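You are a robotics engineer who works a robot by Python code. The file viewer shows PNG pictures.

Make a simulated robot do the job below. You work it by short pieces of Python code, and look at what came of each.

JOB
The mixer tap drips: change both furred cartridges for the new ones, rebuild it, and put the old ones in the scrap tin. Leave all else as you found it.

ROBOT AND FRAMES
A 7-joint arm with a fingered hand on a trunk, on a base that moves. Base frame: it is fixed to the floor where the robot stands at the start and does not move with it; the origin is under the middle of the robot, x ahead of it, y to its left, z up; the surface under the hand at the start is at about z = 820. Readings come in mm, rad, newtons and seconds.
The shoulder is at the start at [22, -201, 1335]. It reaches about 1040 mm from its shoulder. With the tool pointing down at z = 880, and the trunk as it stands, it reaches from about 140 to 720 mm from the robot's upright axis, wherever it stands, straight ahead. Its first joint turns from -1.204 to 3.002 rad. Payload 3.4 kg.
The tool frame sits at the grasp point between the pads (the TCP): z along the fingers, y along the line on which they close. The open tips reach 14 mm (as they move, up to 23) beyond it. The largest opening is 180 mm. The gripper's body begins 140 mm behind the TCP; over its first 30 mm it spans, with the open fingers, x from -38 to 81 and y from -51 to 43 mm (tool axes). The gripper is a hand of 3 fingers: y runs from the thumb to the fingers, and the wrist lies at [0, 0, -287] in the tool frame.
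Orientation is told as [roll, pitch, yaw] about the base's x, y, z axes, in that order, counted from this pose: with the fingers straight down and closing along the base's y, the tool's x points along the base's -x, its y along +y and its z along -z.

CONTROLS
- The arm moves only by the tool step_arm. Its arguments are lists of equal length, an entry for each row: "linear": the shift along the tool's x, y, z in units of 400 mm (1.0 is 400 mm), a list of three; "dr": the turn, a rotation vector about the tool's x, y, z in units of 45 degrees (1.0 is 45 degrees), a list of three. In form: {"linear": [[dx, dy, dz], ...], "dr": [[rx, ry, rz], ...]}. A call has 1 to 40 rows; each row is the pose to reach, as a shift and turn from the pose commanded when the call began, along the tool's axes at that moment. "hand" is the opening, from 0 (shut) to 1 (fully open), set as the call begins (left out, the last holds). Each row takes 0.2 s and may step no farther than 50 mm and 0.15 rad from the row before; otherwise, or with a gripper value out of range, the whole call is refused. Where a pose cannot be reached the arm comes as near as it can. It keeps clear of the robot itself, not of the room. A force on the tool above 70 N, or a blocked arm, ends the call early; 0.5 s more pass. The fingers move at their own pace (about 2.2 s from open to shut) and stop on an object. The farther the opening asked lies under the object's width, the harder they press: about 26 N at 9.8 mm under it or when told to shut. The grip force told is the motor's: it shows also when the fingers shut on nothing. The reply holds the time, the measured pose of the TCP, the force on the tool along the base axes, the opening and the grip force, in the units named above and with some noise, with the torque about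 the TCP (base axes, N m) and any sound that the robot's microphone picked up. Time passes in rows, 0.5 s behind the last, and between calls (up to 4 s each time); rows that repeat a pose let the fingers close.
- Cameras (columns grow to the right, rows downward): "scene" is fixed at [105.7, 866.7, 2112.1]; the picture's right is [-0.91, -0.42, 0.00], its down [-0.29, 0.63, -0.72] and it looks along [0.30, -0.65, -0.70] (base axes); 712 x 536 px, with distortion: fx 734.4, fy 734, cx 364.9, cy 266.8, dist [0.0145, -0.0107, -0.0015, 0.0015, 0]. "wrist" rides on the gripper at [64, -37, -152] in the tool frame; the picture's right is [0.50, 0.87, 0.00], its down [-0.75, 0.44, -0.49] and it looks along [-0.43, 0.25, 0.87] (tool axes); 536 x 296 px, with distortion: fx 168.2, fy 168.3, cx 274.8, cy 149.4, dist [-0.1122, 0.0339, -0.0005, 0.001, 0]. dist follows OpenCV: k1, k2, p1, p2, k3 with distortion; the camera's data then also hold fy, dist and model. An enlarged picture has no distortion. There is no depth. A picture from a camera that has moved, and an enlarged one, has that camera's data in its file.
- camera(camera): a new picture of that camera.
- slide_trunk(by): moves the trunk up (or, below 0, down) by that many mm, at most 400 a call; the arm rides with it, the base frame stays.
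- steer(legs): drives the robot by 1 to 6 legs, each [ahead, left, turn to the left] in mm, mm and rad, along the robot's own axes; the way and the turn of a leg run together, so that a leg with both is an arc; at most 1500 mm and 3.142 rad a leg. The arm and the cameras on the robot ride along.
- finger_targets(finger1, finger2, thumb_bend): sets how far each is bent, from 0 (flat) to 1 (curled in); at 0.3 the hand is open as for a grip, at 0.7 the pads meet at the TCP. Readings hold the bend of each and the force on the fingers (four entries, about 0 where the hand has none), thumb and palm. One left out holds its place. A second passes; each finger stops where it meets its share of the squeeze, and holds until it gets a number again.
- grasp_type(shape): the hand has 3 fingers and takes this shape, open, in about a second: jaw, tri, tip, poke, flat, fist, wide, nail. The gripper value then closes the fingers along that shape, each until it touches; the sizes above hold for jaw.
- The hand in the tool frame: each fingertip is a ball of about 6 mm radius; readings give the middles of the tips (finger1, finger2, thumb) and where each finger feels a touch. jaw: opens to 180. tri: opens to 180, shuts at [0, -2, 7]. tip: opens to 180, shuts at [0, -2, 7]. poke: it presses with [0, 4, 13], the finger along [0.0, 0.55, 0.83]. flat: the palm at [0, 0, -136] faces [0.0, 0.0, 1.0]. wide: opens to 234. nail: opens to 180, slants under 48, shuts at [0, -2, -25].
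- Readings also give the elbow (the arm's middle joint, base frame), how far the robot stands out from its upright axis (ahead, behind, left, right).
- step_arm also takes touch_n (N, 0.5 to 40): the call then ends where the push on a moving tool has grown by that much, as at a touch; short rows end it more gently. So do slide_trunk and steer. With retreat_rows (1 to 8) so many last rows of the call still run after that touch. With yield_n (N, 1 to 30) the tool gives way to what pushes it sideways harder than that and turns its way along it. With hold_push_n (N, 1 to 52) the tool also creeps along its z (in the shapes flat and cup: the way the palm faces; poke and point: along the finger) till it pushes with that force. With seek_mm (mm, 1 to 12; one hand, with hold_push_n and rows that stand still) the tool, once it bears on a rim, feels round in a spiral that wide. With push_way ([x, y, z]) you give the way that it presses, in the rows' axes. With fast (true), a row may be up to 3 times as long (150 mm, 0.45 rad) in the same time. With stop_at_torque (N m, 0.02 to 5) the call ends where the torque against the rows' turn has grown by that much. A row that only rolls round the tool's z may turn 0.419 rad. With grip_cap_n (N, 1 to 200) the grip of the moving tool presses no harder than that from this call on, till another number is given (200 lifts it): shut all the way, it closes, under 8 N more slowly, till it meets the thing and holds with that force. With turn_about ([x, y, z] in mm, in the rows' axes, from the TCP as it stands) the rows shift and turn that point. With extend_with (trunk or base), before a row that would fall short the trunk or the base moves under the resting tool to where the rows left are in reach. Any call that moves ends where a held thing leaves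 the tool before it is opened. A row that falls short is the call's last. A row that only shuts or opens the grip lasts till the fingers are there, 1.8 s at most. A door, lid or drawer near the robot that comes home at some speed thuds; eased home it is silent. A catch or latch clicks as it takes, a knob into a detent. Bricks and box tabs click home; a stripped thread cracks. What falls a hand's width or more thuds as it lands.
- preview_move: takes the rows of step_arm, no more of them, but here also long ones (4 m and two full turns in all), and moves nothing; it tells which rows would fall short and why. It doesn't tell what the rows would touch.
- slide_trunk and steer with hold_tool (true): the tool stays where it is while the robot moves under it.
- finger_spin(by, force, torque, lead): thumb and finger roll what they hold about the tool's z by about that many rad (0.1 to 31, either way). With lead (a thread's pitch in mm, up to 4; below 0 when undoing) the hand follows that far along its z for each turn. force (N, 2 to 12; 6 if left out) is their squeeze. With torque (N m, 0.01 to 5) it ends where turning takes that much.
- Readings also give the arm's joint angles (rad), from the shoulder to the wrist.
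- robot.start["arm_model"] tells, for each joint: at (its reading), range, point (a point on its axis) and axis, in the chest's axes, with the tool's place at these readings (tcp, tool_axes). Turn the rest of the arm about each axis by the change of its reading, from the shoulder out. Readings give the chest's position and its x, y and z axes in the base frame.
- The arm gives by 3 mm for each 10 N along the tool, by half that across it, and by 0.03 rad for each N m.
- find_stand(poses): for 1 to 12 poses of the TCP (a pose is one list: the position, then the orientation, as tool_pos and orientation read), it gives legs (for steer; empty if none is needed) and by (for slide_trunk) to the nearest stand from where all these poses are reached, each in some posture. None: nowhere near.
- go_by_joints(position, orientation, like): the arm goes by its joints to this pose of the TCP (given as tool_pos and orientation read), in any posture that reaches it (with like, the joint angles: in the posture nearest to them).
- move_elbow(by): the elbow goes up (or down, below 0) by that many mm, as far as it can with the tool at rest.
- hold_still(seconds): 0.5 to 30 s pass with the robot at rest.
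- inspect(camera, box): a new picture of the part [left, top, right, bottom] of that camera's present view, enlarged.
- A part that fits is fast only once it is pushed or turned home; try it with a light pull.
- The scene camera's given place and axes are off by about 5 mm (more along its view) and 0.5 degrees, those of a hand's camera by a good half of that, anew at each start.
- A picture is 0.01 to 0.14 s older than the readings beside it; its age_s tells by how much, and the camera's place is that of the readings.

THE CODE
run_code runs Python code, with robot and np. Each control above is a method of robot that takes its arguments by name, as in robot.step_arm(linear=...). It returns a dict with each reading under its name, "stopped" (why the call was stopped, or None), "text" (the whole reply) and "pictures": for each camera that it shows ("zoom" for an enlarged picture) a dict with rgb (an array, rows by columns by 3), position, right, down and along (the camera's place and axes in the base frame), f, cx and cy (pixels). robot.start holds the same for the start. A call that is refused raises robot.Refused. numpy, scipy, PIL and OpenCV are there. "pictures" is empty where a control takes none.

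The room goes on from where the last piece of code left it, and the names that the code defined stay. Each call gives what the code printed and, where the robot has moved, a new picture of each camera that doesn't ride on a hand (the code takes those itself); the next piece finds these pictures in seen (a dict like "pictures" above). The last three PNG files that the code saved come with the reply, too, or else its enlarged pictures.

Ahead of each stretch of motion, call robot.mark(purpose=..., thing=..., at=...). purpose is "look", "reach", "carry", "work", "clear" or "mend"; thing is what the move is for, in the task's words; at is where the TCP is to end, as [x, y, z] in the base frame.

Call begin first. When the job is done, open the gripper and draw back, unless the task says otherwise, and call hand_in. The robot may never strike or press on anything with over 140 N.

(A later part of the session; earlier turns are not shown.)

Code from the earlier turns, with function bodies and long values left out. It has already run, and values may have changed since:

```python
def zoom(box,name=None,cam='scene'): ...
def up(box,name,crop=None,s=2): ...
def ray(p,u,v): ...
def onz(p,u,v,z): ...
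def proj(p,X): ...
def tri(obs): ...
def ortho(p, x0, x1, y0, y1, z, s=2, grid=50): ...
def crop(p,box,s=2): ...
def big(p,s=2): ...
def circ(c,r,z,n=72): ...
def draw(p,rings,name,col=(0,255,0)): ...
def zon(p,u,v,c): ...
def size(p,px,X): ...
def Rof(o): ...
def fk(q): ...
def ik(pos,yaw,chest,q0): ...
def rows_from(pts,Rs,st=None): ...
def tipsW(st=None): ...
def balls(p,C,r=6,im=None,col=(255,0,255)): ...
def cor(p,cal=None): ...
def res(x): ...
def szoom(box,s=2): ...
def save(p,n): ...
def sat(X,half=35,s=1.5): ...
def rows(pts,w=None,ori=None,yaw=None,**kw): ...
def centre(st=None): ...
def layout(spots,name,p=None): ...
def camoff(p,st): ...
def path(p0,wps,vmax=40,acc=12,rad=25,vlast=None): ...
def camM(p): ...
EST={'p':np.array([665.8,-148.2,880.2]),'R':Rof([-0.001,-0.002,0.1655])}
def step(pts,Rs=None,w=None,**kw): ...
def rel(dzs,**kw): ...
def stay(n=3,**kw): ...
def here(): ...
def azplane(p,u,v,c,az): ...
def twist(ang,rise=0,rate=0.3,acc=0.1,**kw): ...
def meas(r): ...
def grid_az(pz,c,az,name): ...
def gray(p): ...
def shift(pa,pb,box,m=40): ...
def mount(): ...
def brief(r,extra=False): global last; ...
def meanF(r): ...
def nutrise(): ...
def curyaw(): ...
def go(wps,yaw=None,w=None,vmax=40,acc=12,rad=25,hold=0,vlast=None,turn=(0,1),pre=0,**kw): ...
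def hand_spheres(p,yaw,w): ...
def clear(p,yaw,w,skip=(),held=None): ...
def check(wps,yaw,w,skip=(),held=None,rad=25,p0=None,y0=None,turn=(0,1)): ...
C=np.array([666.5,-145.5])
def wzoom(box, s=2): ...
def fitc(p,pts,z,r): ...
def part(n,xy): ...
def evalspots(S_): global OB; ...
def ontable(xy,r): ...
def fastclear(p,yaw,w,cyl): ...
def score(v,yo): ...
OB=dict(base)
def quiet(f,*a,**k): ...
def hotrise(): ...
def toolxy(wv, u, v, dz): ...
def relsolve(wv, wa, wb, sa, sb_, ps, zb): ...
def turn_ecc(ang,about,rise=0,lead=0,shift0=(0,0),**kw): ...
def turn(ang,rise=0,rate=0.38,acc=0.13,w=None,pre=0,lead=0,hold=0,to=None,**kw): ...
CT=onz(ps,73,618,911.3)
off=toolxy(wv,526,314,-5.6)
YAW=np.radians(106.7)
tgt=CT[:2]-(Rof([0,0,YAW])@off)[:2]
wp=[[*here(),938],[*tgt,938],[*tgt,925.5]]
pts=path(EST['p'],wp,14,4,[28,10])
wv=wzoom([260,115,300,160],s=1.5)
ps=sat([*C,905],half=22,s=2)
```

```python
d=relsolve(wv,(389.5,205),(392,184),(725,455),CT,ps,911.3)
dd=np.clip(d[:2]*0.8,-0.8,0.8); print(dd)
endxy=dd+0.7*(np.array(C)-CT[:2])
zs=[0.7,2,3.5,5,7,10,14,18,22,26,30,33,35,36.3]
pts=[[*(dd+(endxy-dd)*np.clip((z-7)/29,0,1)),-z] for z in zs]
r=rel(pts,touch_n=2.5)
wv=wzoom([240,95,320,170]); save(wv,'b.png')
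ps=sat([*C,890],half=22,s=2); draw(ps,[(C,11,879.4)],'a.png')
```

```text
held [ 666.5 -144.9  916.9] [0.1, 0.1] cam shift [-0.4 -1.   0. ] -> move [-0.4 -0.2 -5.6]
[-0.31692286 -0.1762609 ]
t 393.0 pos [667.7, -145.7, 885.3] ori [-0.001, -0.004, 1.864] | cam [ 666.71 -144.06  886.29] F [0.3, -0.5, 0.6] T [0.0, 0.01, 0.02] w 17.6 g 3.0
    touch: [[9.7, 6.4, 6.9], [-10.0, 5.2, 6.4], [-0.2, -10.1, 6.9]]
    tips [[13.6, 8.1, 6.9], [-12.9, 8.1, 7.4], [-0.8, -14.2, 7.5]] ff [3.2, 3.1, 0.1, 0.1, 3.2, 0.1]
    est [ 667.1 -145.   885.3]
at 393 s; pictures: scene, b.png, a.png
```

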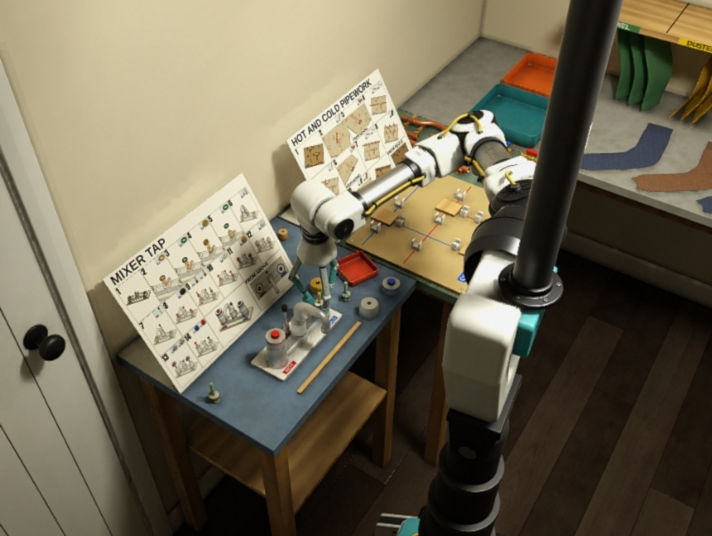

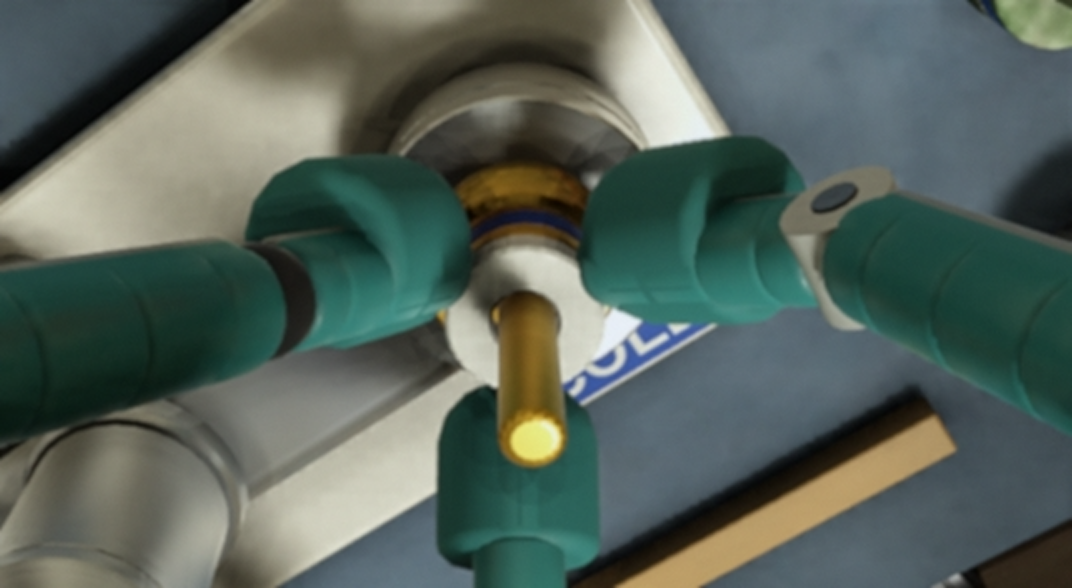

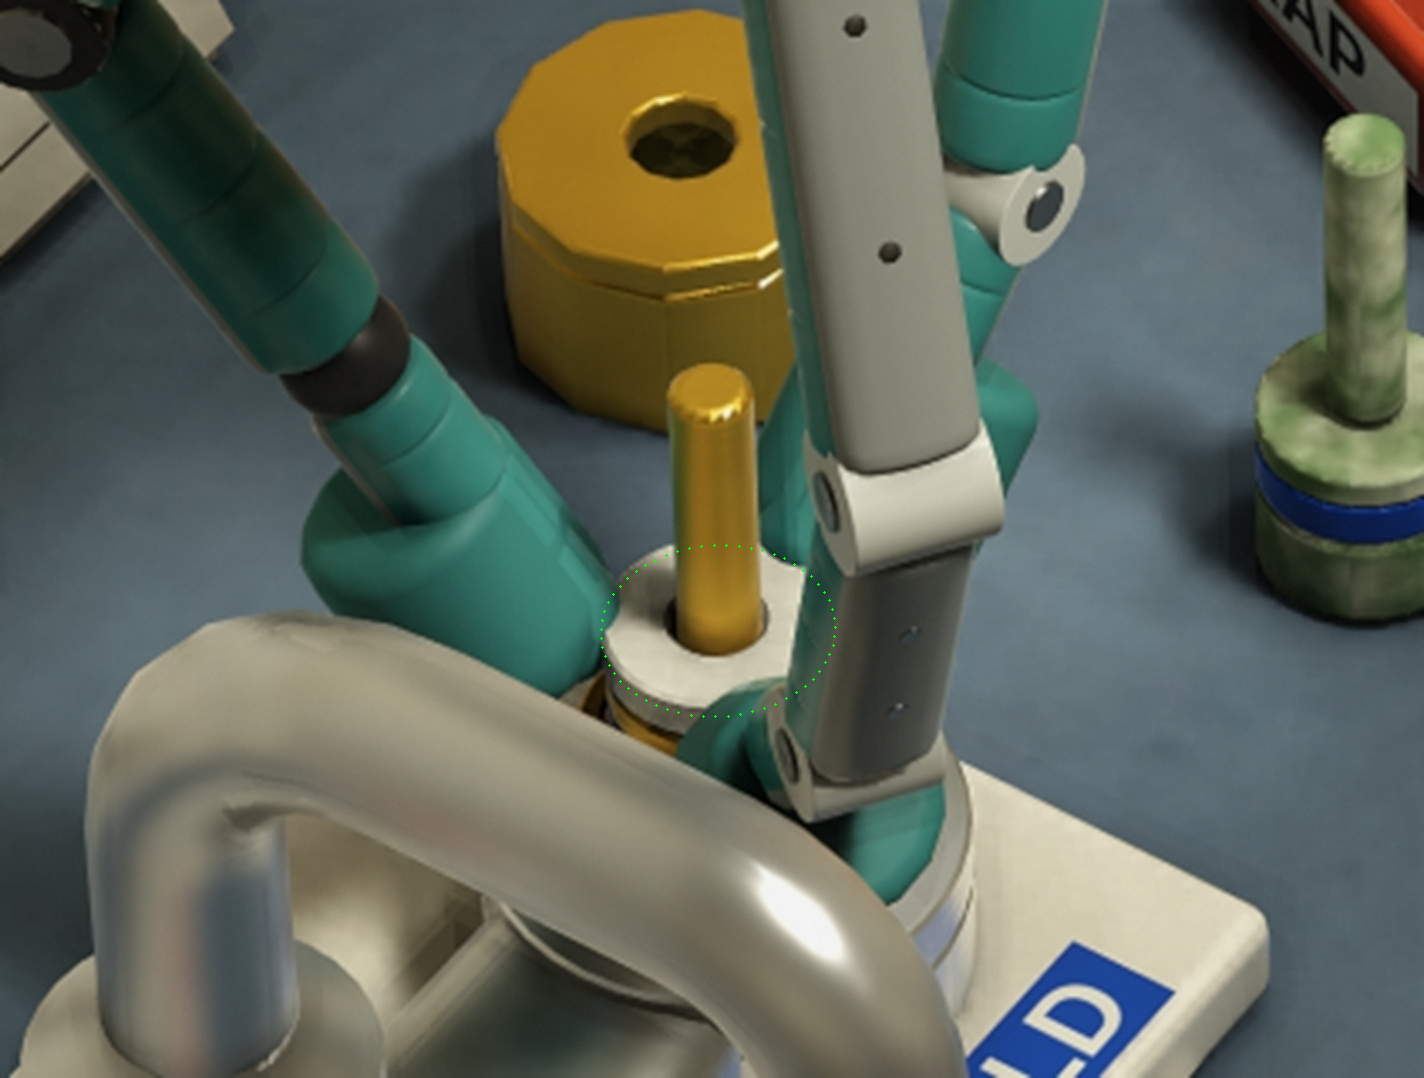

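```python
NC=onz(ps,680,136,845)[:2]; print('nut',NC)
OB['c_nut']=part('nut',NC)
yw=np.radians(126.7)
for yd in (116.7,126.7,136.7): print(yd,clear([*NC,842],np.radians(yd),44,skip=('c_nut',)))
r=rel([-0.8,-1.3],touch_n=3)
robot.mark(purpose='clear',thing='cold washer',at=[*here(),884])
r=stay(2,w=44)
OB['cold']=[(*C,24,855),(*C,14.5,866),(*C,11,879.4),(*C,4,911.5)]
wp=[[*here(),937],[*NC,937],[*NC,868]]
check(wp,yw,44,rad=[18,35],turn=(0.2,0.8))
YAW=yw
robot.mark(purpose='reach',thing='cold nut',at=[*NC,842])
r=go(wp,rad=[18,35],turn=(0.2,0.8))
wv=wzoom([240,95,320,170]); draw(wv,[(NC,18,845),(NC,5,845)],'b.png')
ps=sat([*C,880],half=25,s=2); draw(ps,[(C,11,879.4)],'a.png')
```

```text
nut [ 716.05847474 -231.67381125]
116.7 [(15.1, 'plate'), (19.7, 'tin'), (22.5, 'c_old')]
126.7 [(16.1, 'c_old'), (21.8, 'plate'), (24.1, 'tin')]
136.7 [(11.0, 'c_old'), (25.8, 'plate'), (29.5, 'tin')]
t 394.1 pos [666.4, -144.2, 883.0] ori [-0.001, -0.004, 1.864] | cam [ 666.8  -145.46  883.98] F [-0.4, 0.4, 0.5] T [-0.05, 0.02, 0.0] w 17.6 g 3.5
    touch: [[9.5, 6.1, 6.6], [-9.1, 4.7, 7.7], [0.1, -9.6, 7.8]]
    tips [[13.6, 8.1, 6.9], [-12.9, 8.1, 7.4], [-0.8, -14.2, 7.5]] ff [3.3, 3.0, 0.1, 0.0, 3.2, 0.0]
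    est [ 666.9 -144.9  883.8]
t 395.6 pos [666.5, -143.8, 882.8] ori [-0.001, -0.006, 1.864] | cam [ 666.89 -145.01  883.79] F [-0.4, 0.2, 0.2] T [0.0, 0.0, 0.0] w 43.4 g 0.0
    mean force: [-0.22, 0.06, 0.24]
    tips [[25.6, 14.3, 7.5], [-24.8, 14.3, 8.5], [-0.4, -27.3, 7.3]] ff [0.0, 0.0, 0.0, 0.0, 0.0, 0.1]
    est [ 666.9 -144.7  883.6]
check [(9.7, 'cold', [667.0, -145.0, 885.0]), (12.1, 'c_nut', [716.0, -232.0, 868.0]), (23.6, 'c_old', [716.0, -232.0, 874.0]), (25.0, 'spout', [667.0, -145.0, 885.0])]
t 398.4 pos [715.4, -233.4, 869.0] ori [0.006, -0.002, 2.21] | cam [ 715.99 -233.    867.79] F [0.1, 0.1, -0.4] T [0.01, 0.0, 0.0] w 43.4 g 0.0
    tips [[25.6, 14.3, 7.5], [-24.8, 14.3, 8.5], [-0.4, -27.3, 7.3]] ff [0.0, 0.1, 0.0, 0.0, 0.0, 0.1]
    est [ 715.9 -232.2  868.1]
at 398 s; pictures: scene, b.png, a.png
```

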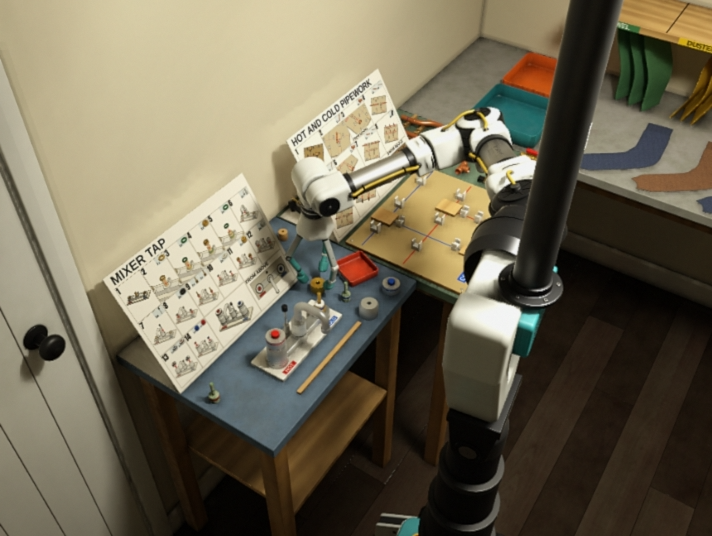

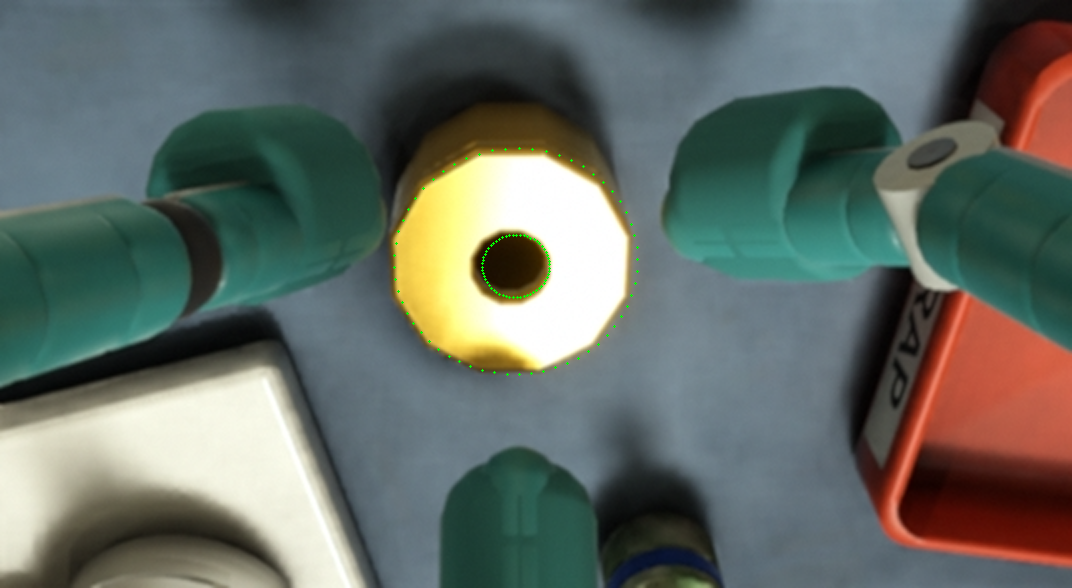

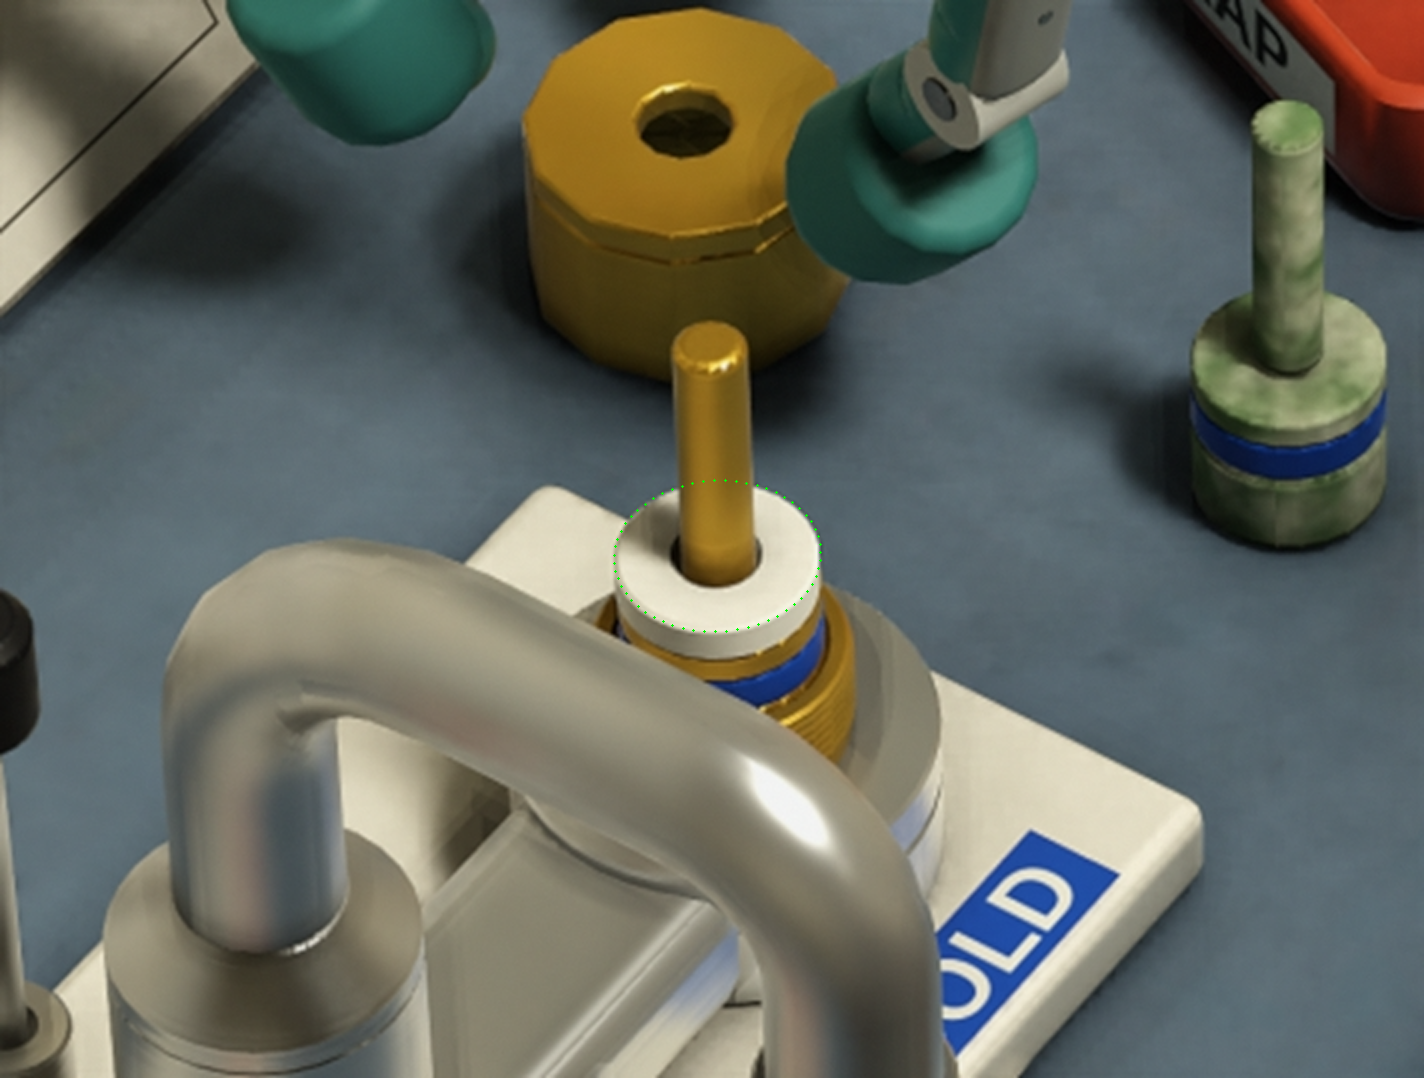

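```python
X=onz(wv,511,266,845); print(X)
NG=(X[:2]+NC)/2
r=go([[*NG,842]],vmax=12,acc=5)
r=stay(3,w=0,grip_cap_n=24)
zg=EST['p'][2]; print(centre(),zg)
wv0=wzoom([240,95,320,170]); save(wv0,'b.png')
ps0=sat([*NC,840],half=22,s=2); save(ps0,'a.png')
```

```text
[ 716.35830605 -231.06794836  845.        ]
t 399.7 pos [715.3, -231.5, 841.9] ori [0.006, -0.004, 2.21] | cam [ 715.44 -232.6   843.38] F [0.4, 0.6, -1.5] T [0.04, 0.04, 0.02] w 43.4 g 0.0
    tips [[25.6, 14.3, 7.5], [-24.8, 14.3, 8.5], [-0.4, -27.3, 7.3]] ff [0.1, 0.1, 0.0, 0.1, 0.0, 0.1]
    est [ 715.9 -231.6  842.2]
t 401.2 pos [715.8, -231.6, 841.4] ori [0.005, -0.002, 2.21] | cam [ 716.   -232.63  842.94] F [-0.4, -1.5, -0.1] T [0.02, 0.01, 0.03] w 32.8 g 23.8
    mean force: [0.08, 0.12, 0.04]
    touch: [[14.4, 8.3, 7.3], [-16.4, 9.7, 8.0], [-0.3, -17.0, 5.9]]
    tips [[17.8, 10.9, 6.9], [-17.5, 10.7, 7.1], [-0.1, -20.4, 5.2]] ff [22.0, 22.1, 0.0, 0.1, 23.0, 0.1]
    est [ 715.9 -231.8  842.2]
(array([ 715.74, -231.89]), 29.2, 835.0) 842.2051
at 401 s; pictures: scene, b.png, a.png
```

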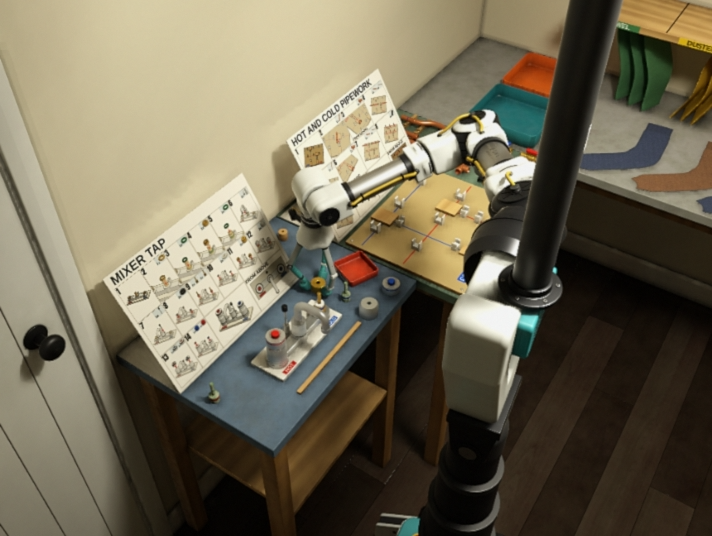

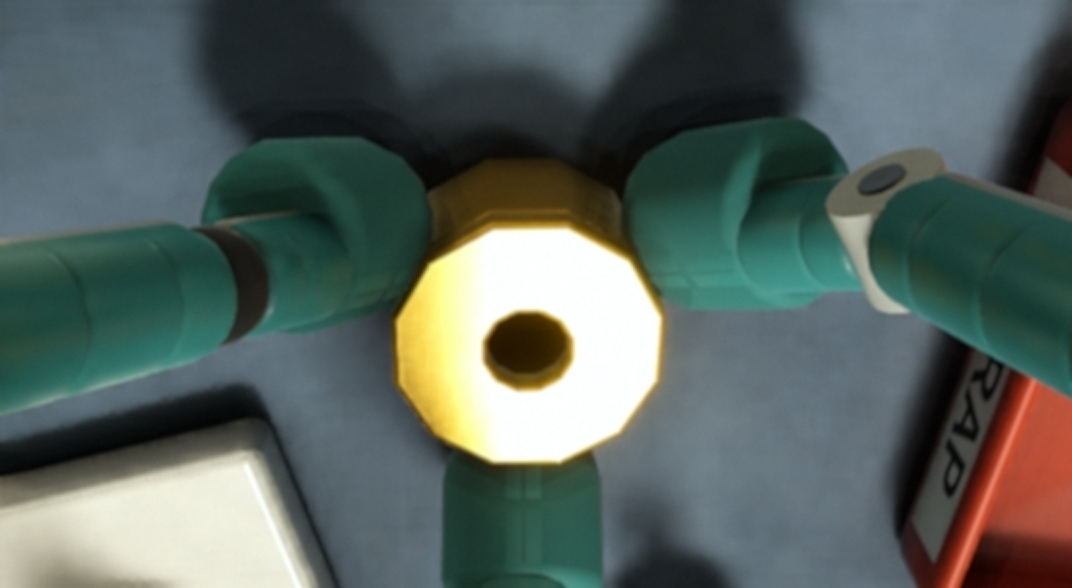

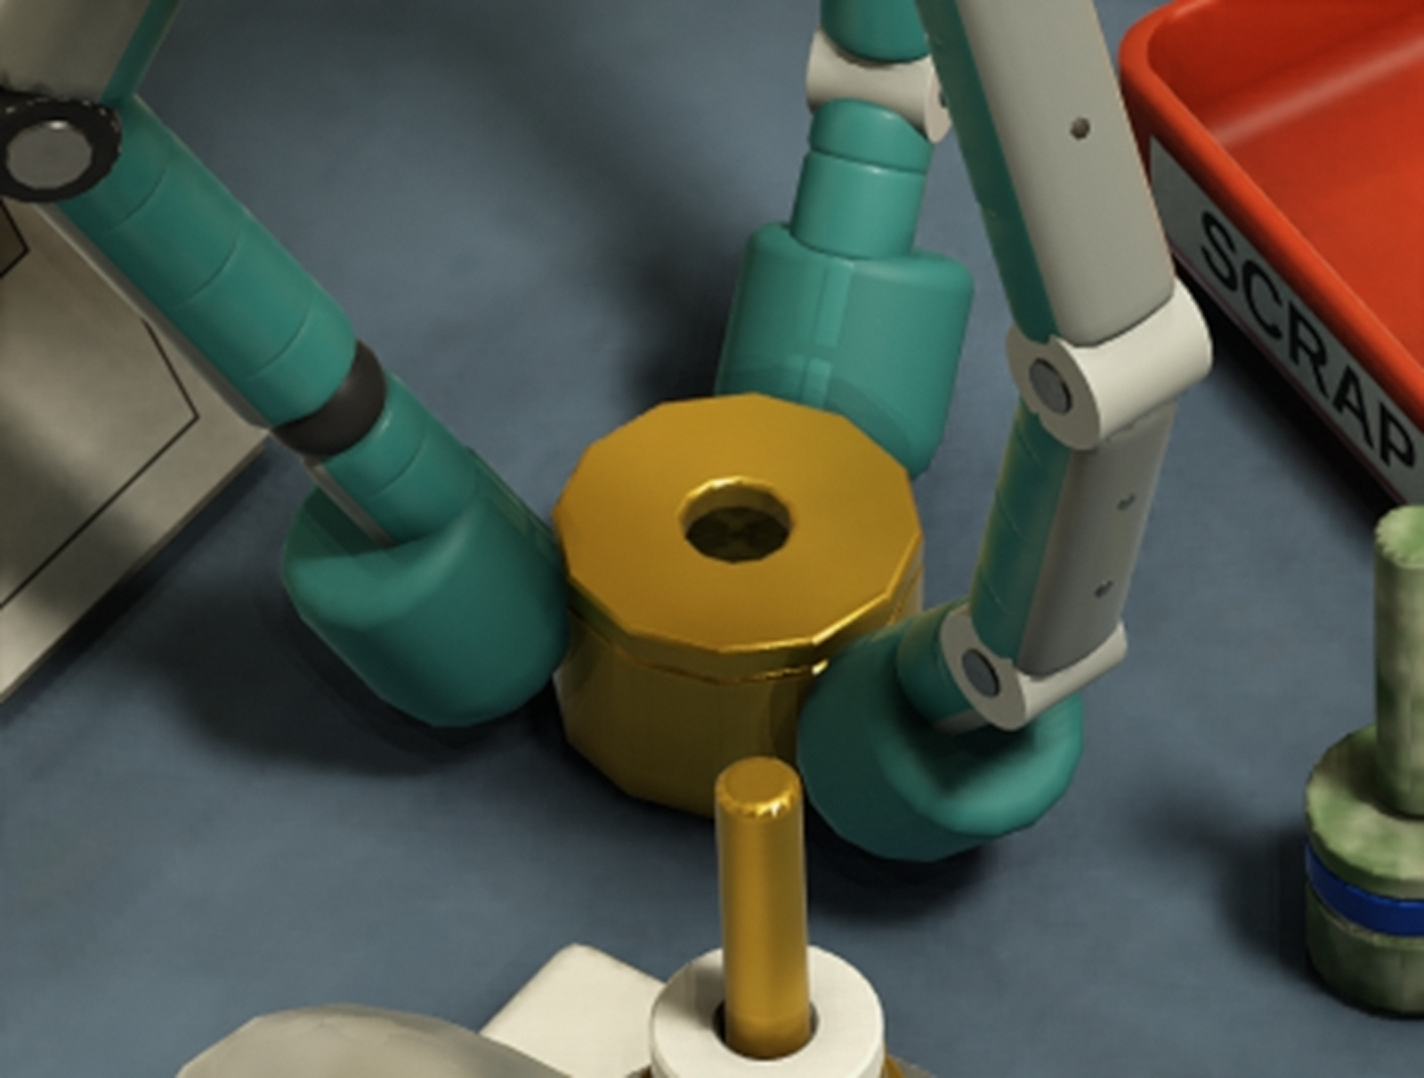

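```python
off=toolxy(wv0,528,349,2.8); print('off',off)
CT=onz(ps,710,344,911.3); print(CT)
tgt=CT[:2]-(Rof([0,0,YAW])@off)[:2]; print(tgt)
OB.pop('c_nut',None)
wp=[[*here(),945],[*tgt,945],[*tgt,916.5]]
check(wp,YAW,33,rad=[40,10],held=(18.5,20.2))
robot.mark(purpose='carry',thing='cold nut',at=[*tgt,885])
r=go(wp,rad=[40,10],vmax=30,acc=9,vlast=(22,8),hold=1)
wv=wzoom([240,95,320,170]); save(wv,'b.png')
ps=sat([*C,905],half=22,s=2); draw(ps,[(CT[:2],4,911.3)],'a.png')
```

```text
off [-0.53983448  0.59123729 -2.8       ]
[ 666.52867056 -146.08015743  911.3       ]
[ 667.32532889 -146.1596453 ]
check [(5.5, 'cold', [667.0, -146.0, 922.0]), (19.8, 'c_old', [716.0, -232.0, 844.0]), (23.8, 'plate', [716.0, -232.0, 844.0]), (28.2, 'tin', [716.0, -232.0, 844.0])]
t 404.3 pos [666.7, -145.6, 917.2] ori [0.002, 0.0, 2.208] | cam [ 668.24 -145.21  917.97] F [-0.2, 0.6, -1.6] T [0.02, -0.01, 0.0] w 33.3 g 23.9
    touch: [[16.0, 10.0, 6.7], [-14.4, 10.5, 7.2], [-0.6, -17.0, 5.7]]
    tips [[17.8, 10.9, 6.9], [-17.5, 10.7, 7.1], [-0.1, -20.4, 5.2]] ff [22.5, 23.0, 0.0, 0.0, 23.1, 0.1]
    est [ 667.4 -145.9  917. ]
at 404 s; pictures: scene, b.png, a.png
```

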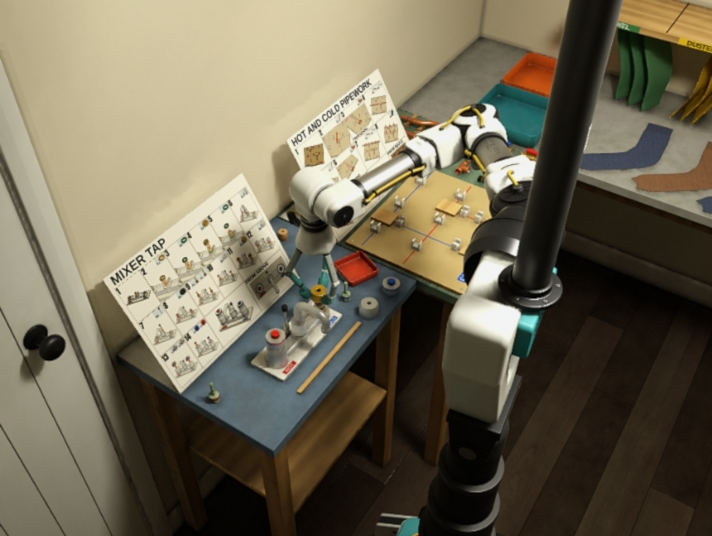

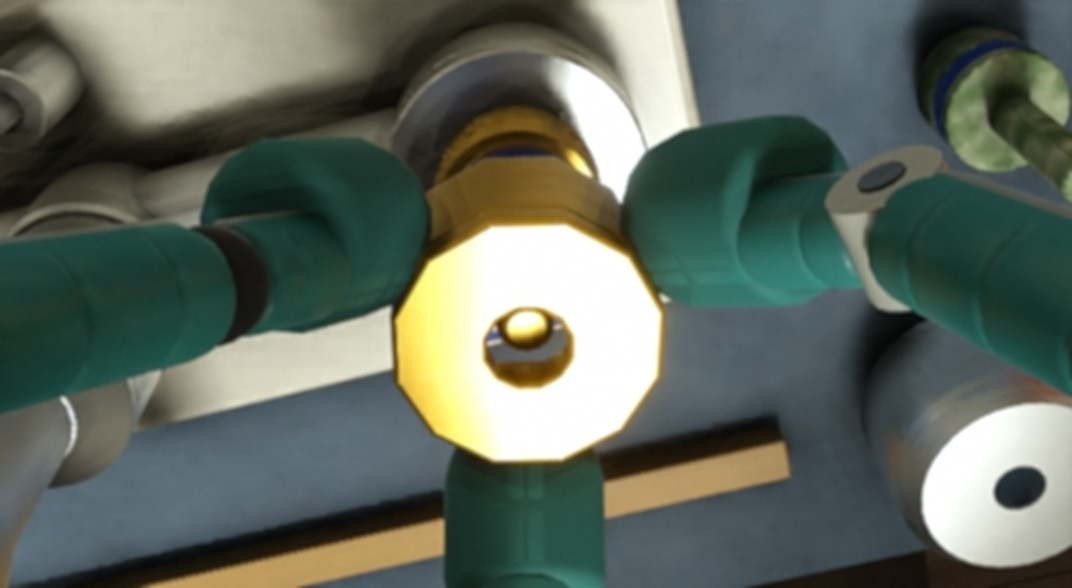

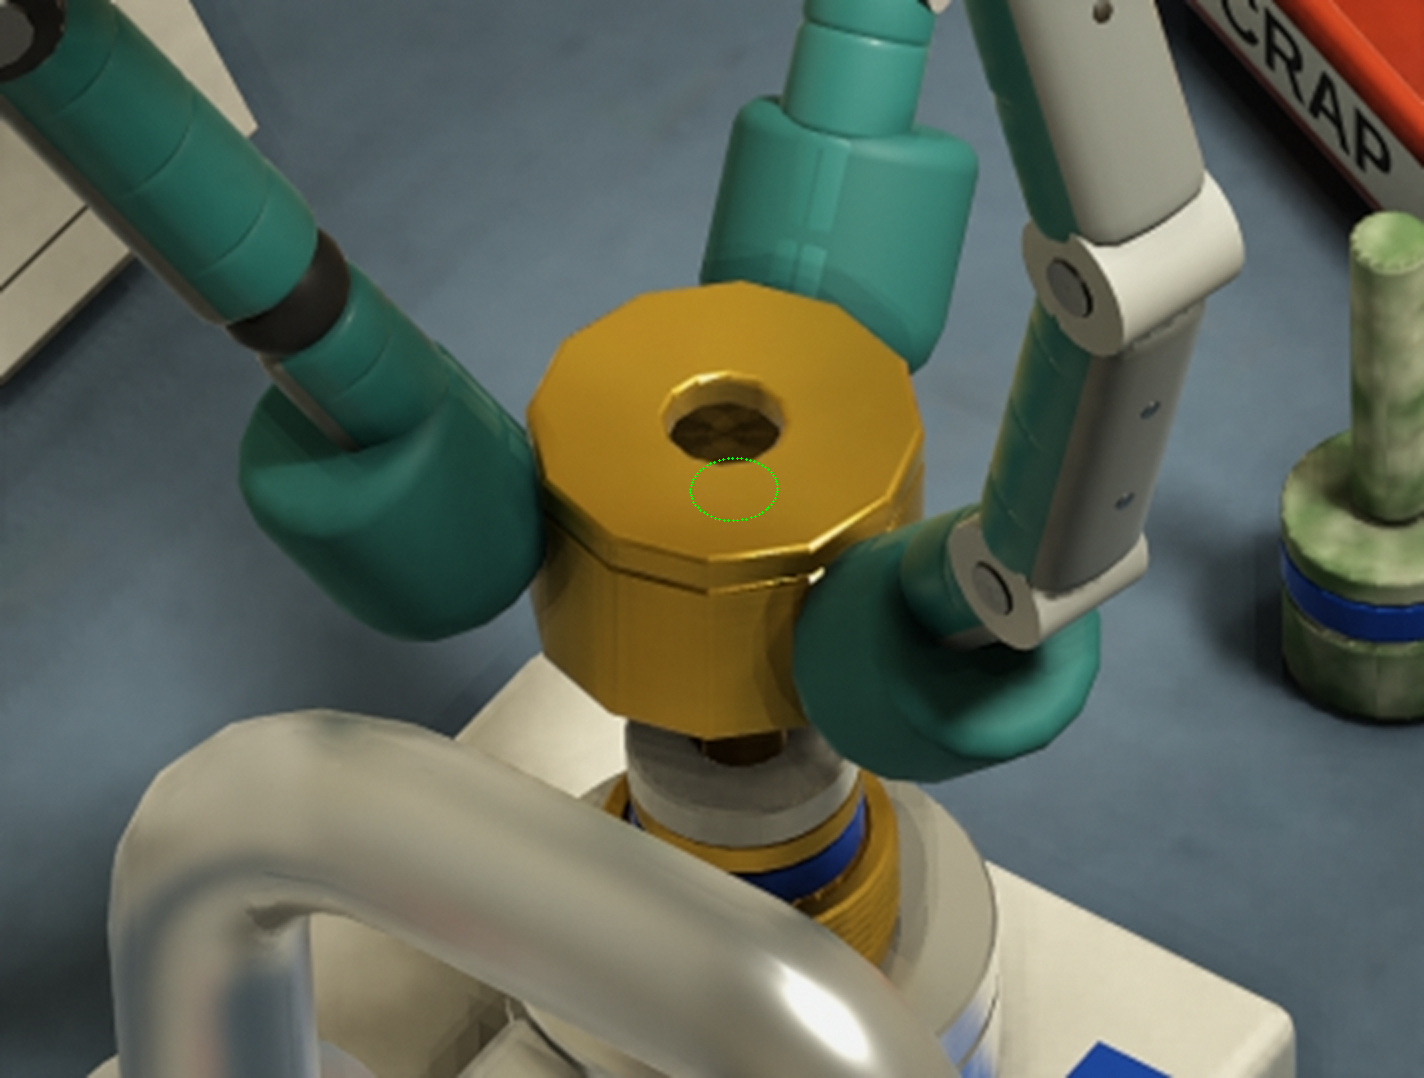

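```python
d=relsolve(wv,(528,347),(526,322),(725,417),CT,ps,911.3)
dd=np.clip(d[:2]*0.85,-1.2,1.2); print(dd)
endxy=dd+0.8*(np.array(C)-CT[:2])
zs=[1.2,3,5,7,10,14,18,22,25,27.5,29.5,31,32,33,34]
pts=[[*(dd+(endxy-dd)*np.clip((z-7)/18,0,1)),-z] for z in zs]
r=rel(pts,touch_n=3)
wv=wzoom([240,95,320,170]); save(wv,'b.png')
print(nutrise())
```

```text
held [ 667.2 -146.4  920.3] [0.1, 0.1] cam shift [ 0.1 -0.7  0. ] -> move [-0.7  0.3 -9. ]
[-0.57063002  0.27186618]
t 407.9 pos [666.2, -144.4, 884.4] ori [0.004, 0.0, 2.208] | cam [ 667.27 -145.11  885.6 ] F [-1.3, -0.3, -1.1] T [-0.06, 0.03, 0.02] w 33.3 g 24.1
    touch: [[15.2, 8.6, 7.1], [-16.3, 9.9, 7.7], [0.0, -16.9, 5.9]]
    stopped in row 15: the force on the tool changed by as much as was asked; the commanded pose now lies on the row's line, as far along as the tool got
    tips [[17.8, 10.9, 6.9], [-17.5, 10.7, 7.1], [-0.3, -20.7, 5.6]] ff [22.9, 23.6, 0.0, 0.0, 22.4, 0.0]
    est [ 666.8 -145.   885. ]
rise 4.52 (np.float64(-0.28), np.float64(-29.08), 0.96)
4.522550544323484
at 408 s; pictures: scene, b.png, a.png
```

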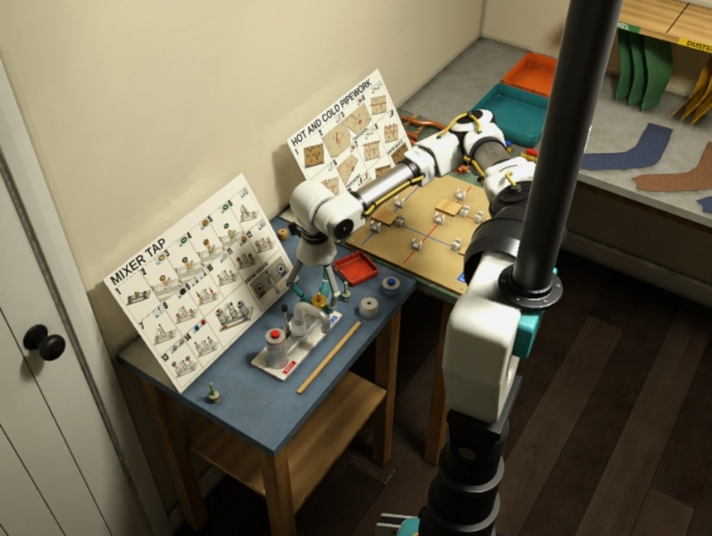

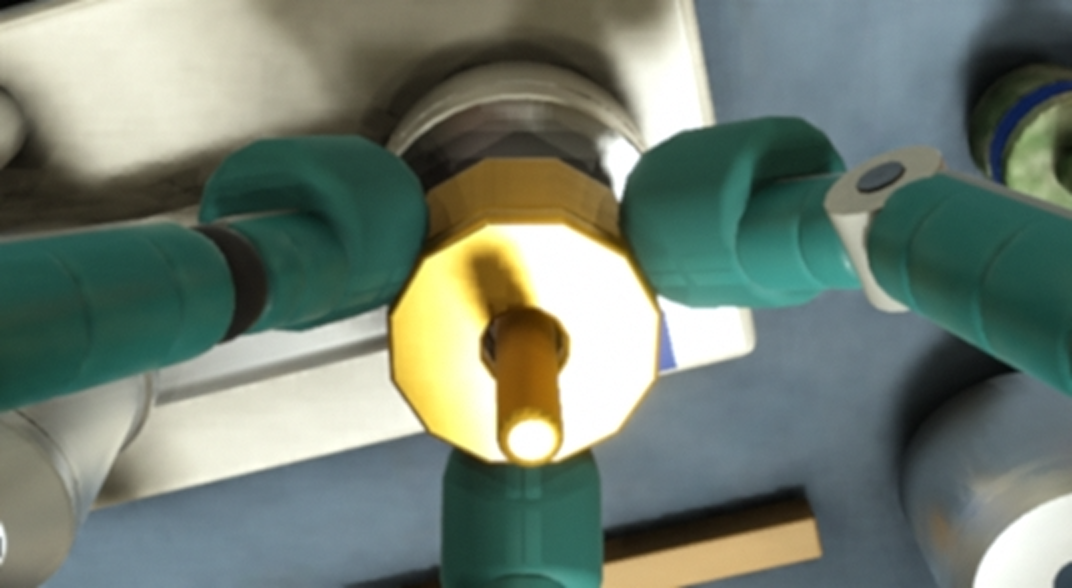

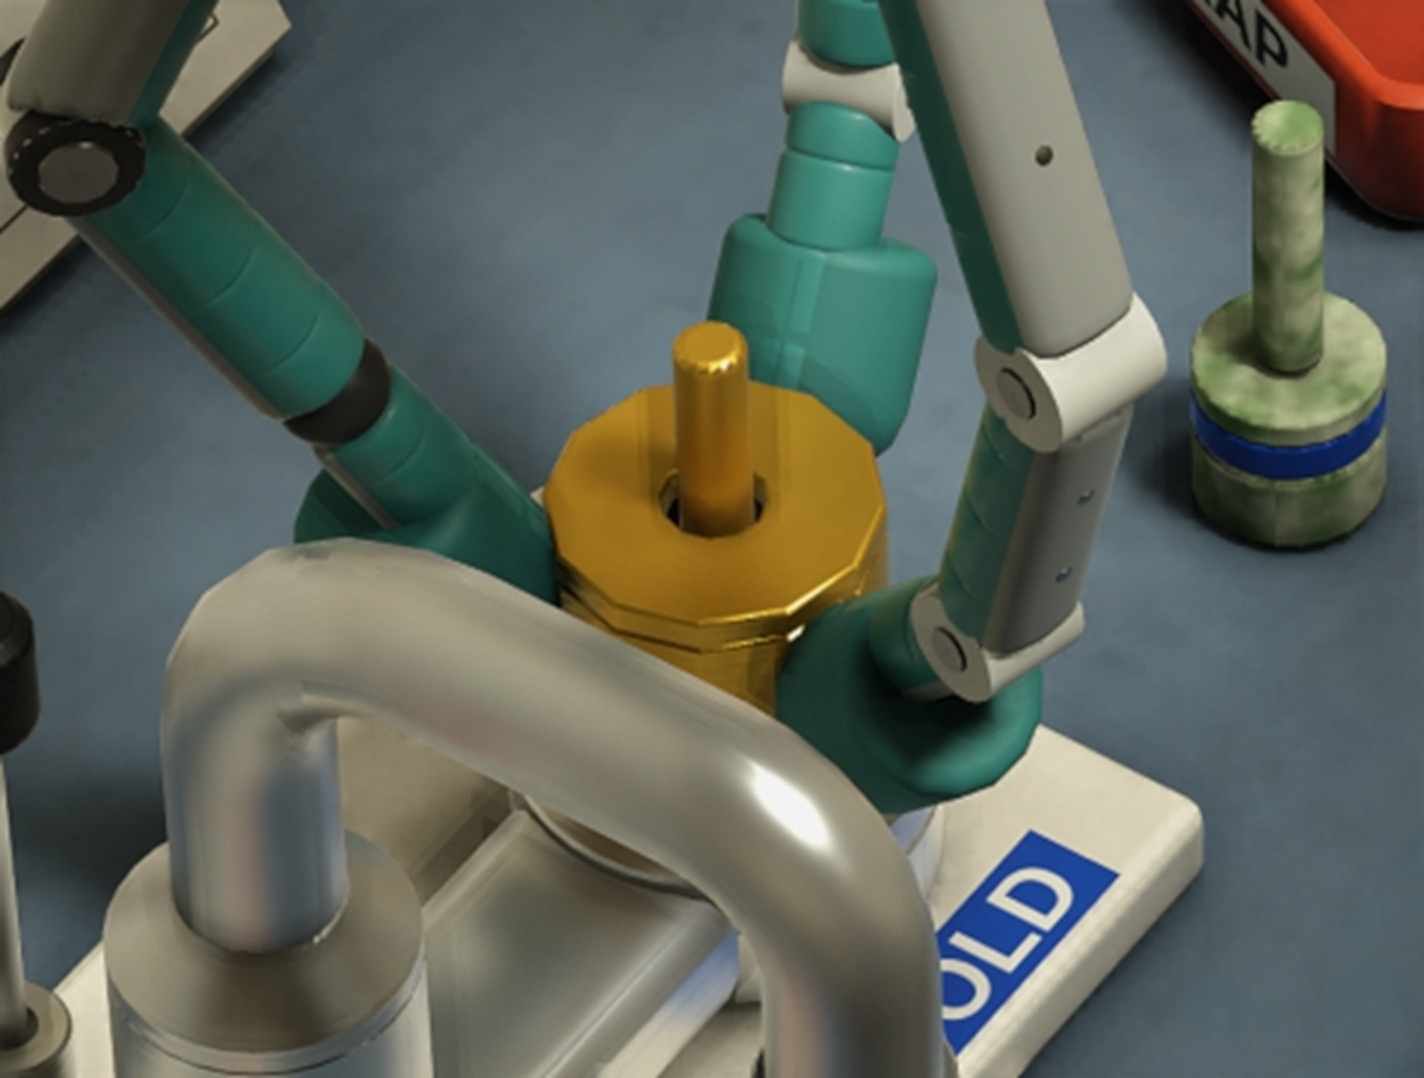

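```python
off=toolxy(wv,525,346,2.8); ax=EST['p'][:2]+(Rof([0,0,YAW])@off)[:2]; print(off,ax)
print(last['text'][last['text'].find('joints allow'):][:70])
print([ (a,clear([*C,883],np.radians(a),33,skip=('cold',))[0]) for a in range(127,-150,-15)])
robot.mark(purpose='work',thing='cold nut',at=[*C,880])
r=turn_ecc(-np.radians(120),ax,rise=-0.5,lead=-1.0,stop_at_torque=0.2)
print(np.degrees(curyaw())); print(nutrise())
```

```text
[-0.36114228  0.03231838 -2.8       ] [ 666.52406844 -144.74770195]
joints allow a turn about the tool's z of: [5.76, -0.349]
trunk travel
[(127, (25.8, 'rod')), (112, (31.5, 'spout')), (97, (19.1, 'spout')), (82, (9.9, 'spout')), (67, (4.8, 'spout')), (52, (4.6, 'spout')), (37, (11.9, 'spoutbase')), (22, (17.0, 'rod')), (7, (25.1, 'rod')), (-8, (31.5, 'spout')), (-23, (19.1, 'spout')), (-38, (9.9, 'spout')), (-53, (4.8, 'spout')), (-68, (4.6, 'spout')), (-83, (11.9, 'spoutbase')), (-98, (17.0, 'rod')), (-113, (25.1, 'rod')), (-128, (29.3, 'spout')), (-143, (15.9, 'spout'))]
t 412.0 pos [666.3, -144.9, 884.1] ori [0.002, -0.003, 0.115] | cam [ 665.89 -144.16  882.96] F [-1.1, -1.0, 3.0] T [0.01, 0.08, 0.06] w 33.5 g 23.9
    touch: [[16.7, 8.8, 6.8], [-15.1, 9.1, 6.0], [0.0, -17.4, 6.0]]
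    tips [[17.7, 9.5, 7.0], [-18.0, 10.7, 6.4], [-0.3, -20.7, 5.6]] ff [24.1, 23.9, 0.0, 0.0, 24.6, 0.1]
    est [ 666.1 -144.7  883.2]
6.6340328146228575
rise 4.03 (np.float64(-0.35), np.float64(-25.92), 0.96)
4.031104199066874
at 412 s; pictures: scene, a.png
```

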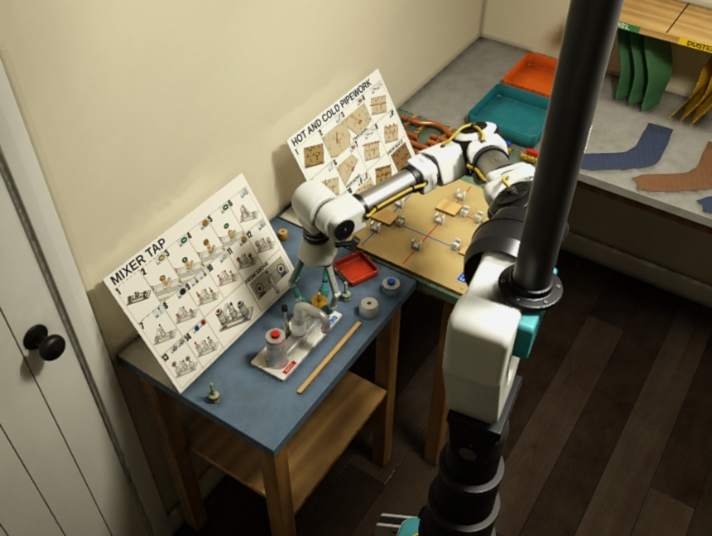

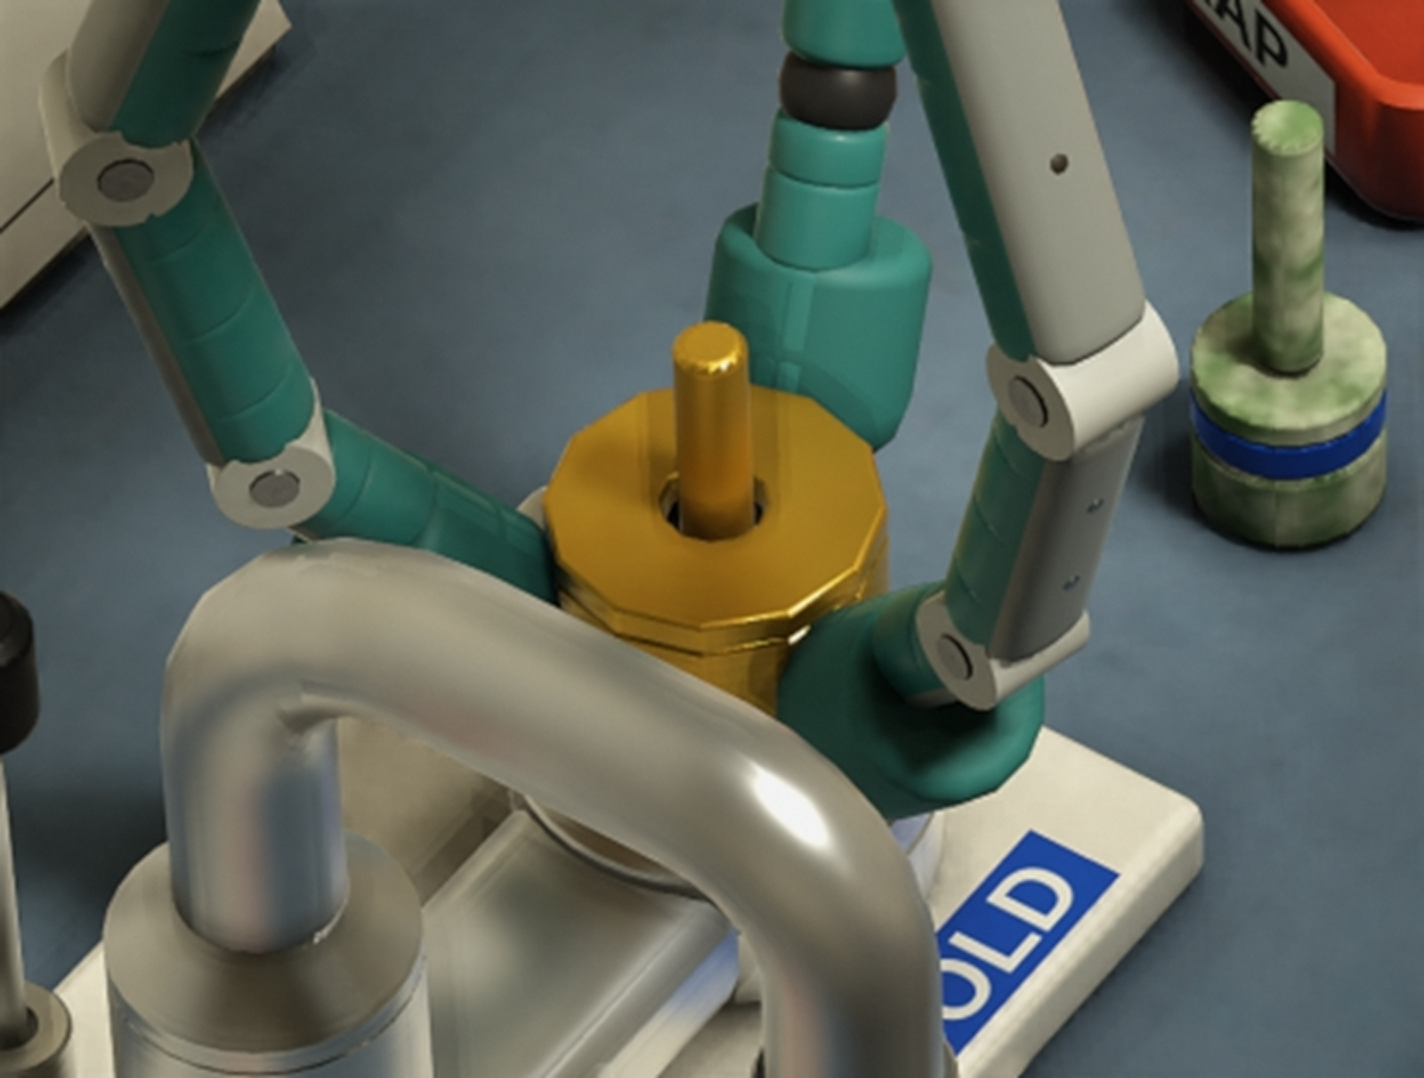

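```python
for a in (141.7,136,-143.3,-148.3,-153.3,-158.3,-163,-53,-60,-68,52,60,67):
    print(a,clear([*C,883],np.radians(a),33,skip=('cold',))[:2],clear([*C,880],np.radians(a),43.5,skip=('cold',))[:2])
print(last['joint angles'], robot.start['arm_model'] if False else '')
print(last['text'][last['text'].find('joints allow'):][:70])
```

```text
141.7 [(18.2, 'rod'), (18.7, 'spoutbase')] [(13.7, 'rod'), (15.7, 'spoutbase')]
136 [(20.4, 'rod'), (21.9, 'spoutbase')] [(16.4, 'rod'), (19.6, 'spoutbase')]
-143.3 [(15.6, 'spout'), (27.5, 'spoutbase')] [(13.5, 'spout'), (26.1, 'spoutbase')]
-148.3 [(11.7, 'spout'), (24.3, 'spoutbase')] [(9.5, 'spout'), (22.4, 'spoutbase')]
-153.3 [(8.6, 'spout'), (21.4, 'spoutbase')] [(6.2, 'spout'), (18.9, 'spoutbase')]
-158.3 [(5.4, 'spout'), (18.6, 'spoutbase')] [(2.8, 'spout'), (15.6, 'spoutbase')]
-163 [(3.1, 'spout'), (16.2, 'spoutbase')] [(0.5, 'spout'), (12.7, 'spoutbase')]
-53 [(4.8, 'spout'), (12.0, 'spoutbase')] [(1.3, 'spout'), (6.8, 'spoutbase')]
-60 [(4.1, 'spout'), (10.0, 'spoutbase')] [(0.7, 'spout'), (4.3, 'spoutbase')]
-68 [(4.6, 'spout'), (9.2, 'spoutbase')] [(1.4, 'spout'), (3.2, 'spoutbase')]
52 [(4.6, 'spout'), (9.2, 'spoutbase')] [(1.4, 'spout'), (3.2, 'spoutbase')]
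60 [(4.1, 'spout'), (10.0, 'spoutbase')] [(0.7, 'spout'), (4.3, 'spoutbase')]
67 [(4.8, 'spout'), (12.0, 'spoutbase')] [(1.3, 'spout'), (6.8, 'spoutbase')]
[0.956, 1.075, -1.314, 2.171, 1.164, -1.487, -0.614] 
joints allow a turn about the tool's z of: [3.665, -2.443]
trunk trave
at 412 s; pictures: none, as the robot has not moved
```

```python
AX=np.array([666.3,-145.0])
r=quiet(turn,-np.radians(150),rise=-0.62,stop_at_torque=0.25)
h=nutrise()
def regrip(ang,h,zref=879.8):
    r=quiet(turn,np.radians(ang),w=43.5,pre=2,to=AX,lead=zref+h-EST['p'][2])
    r=quiet(stay,2,w=0,grip_cap_n=25); print('   ',centre(),np.degrees(curyaw()).round(1),EST['p'].round(1)); return r
if not r['stopped'] and 3.1<h<3.7:
    r=regrip(270,h)
    if r['width']>30:
        r=quiet(turn,-np.radians(270),rise=-1.125,stop_at_torque=0.25)
        h=nutrise()
```

```text
t 414.5 [666.6, -144.9, 883.6] yaw -2.501 F [-1.8  0.3  0.9] Tz 0.05 w 33.5 g 24.4 []
rise -2.0 (np.float64(76.05), np.float64(12.83), 0.58)
at 414 s; pictures: scene, a.png
```

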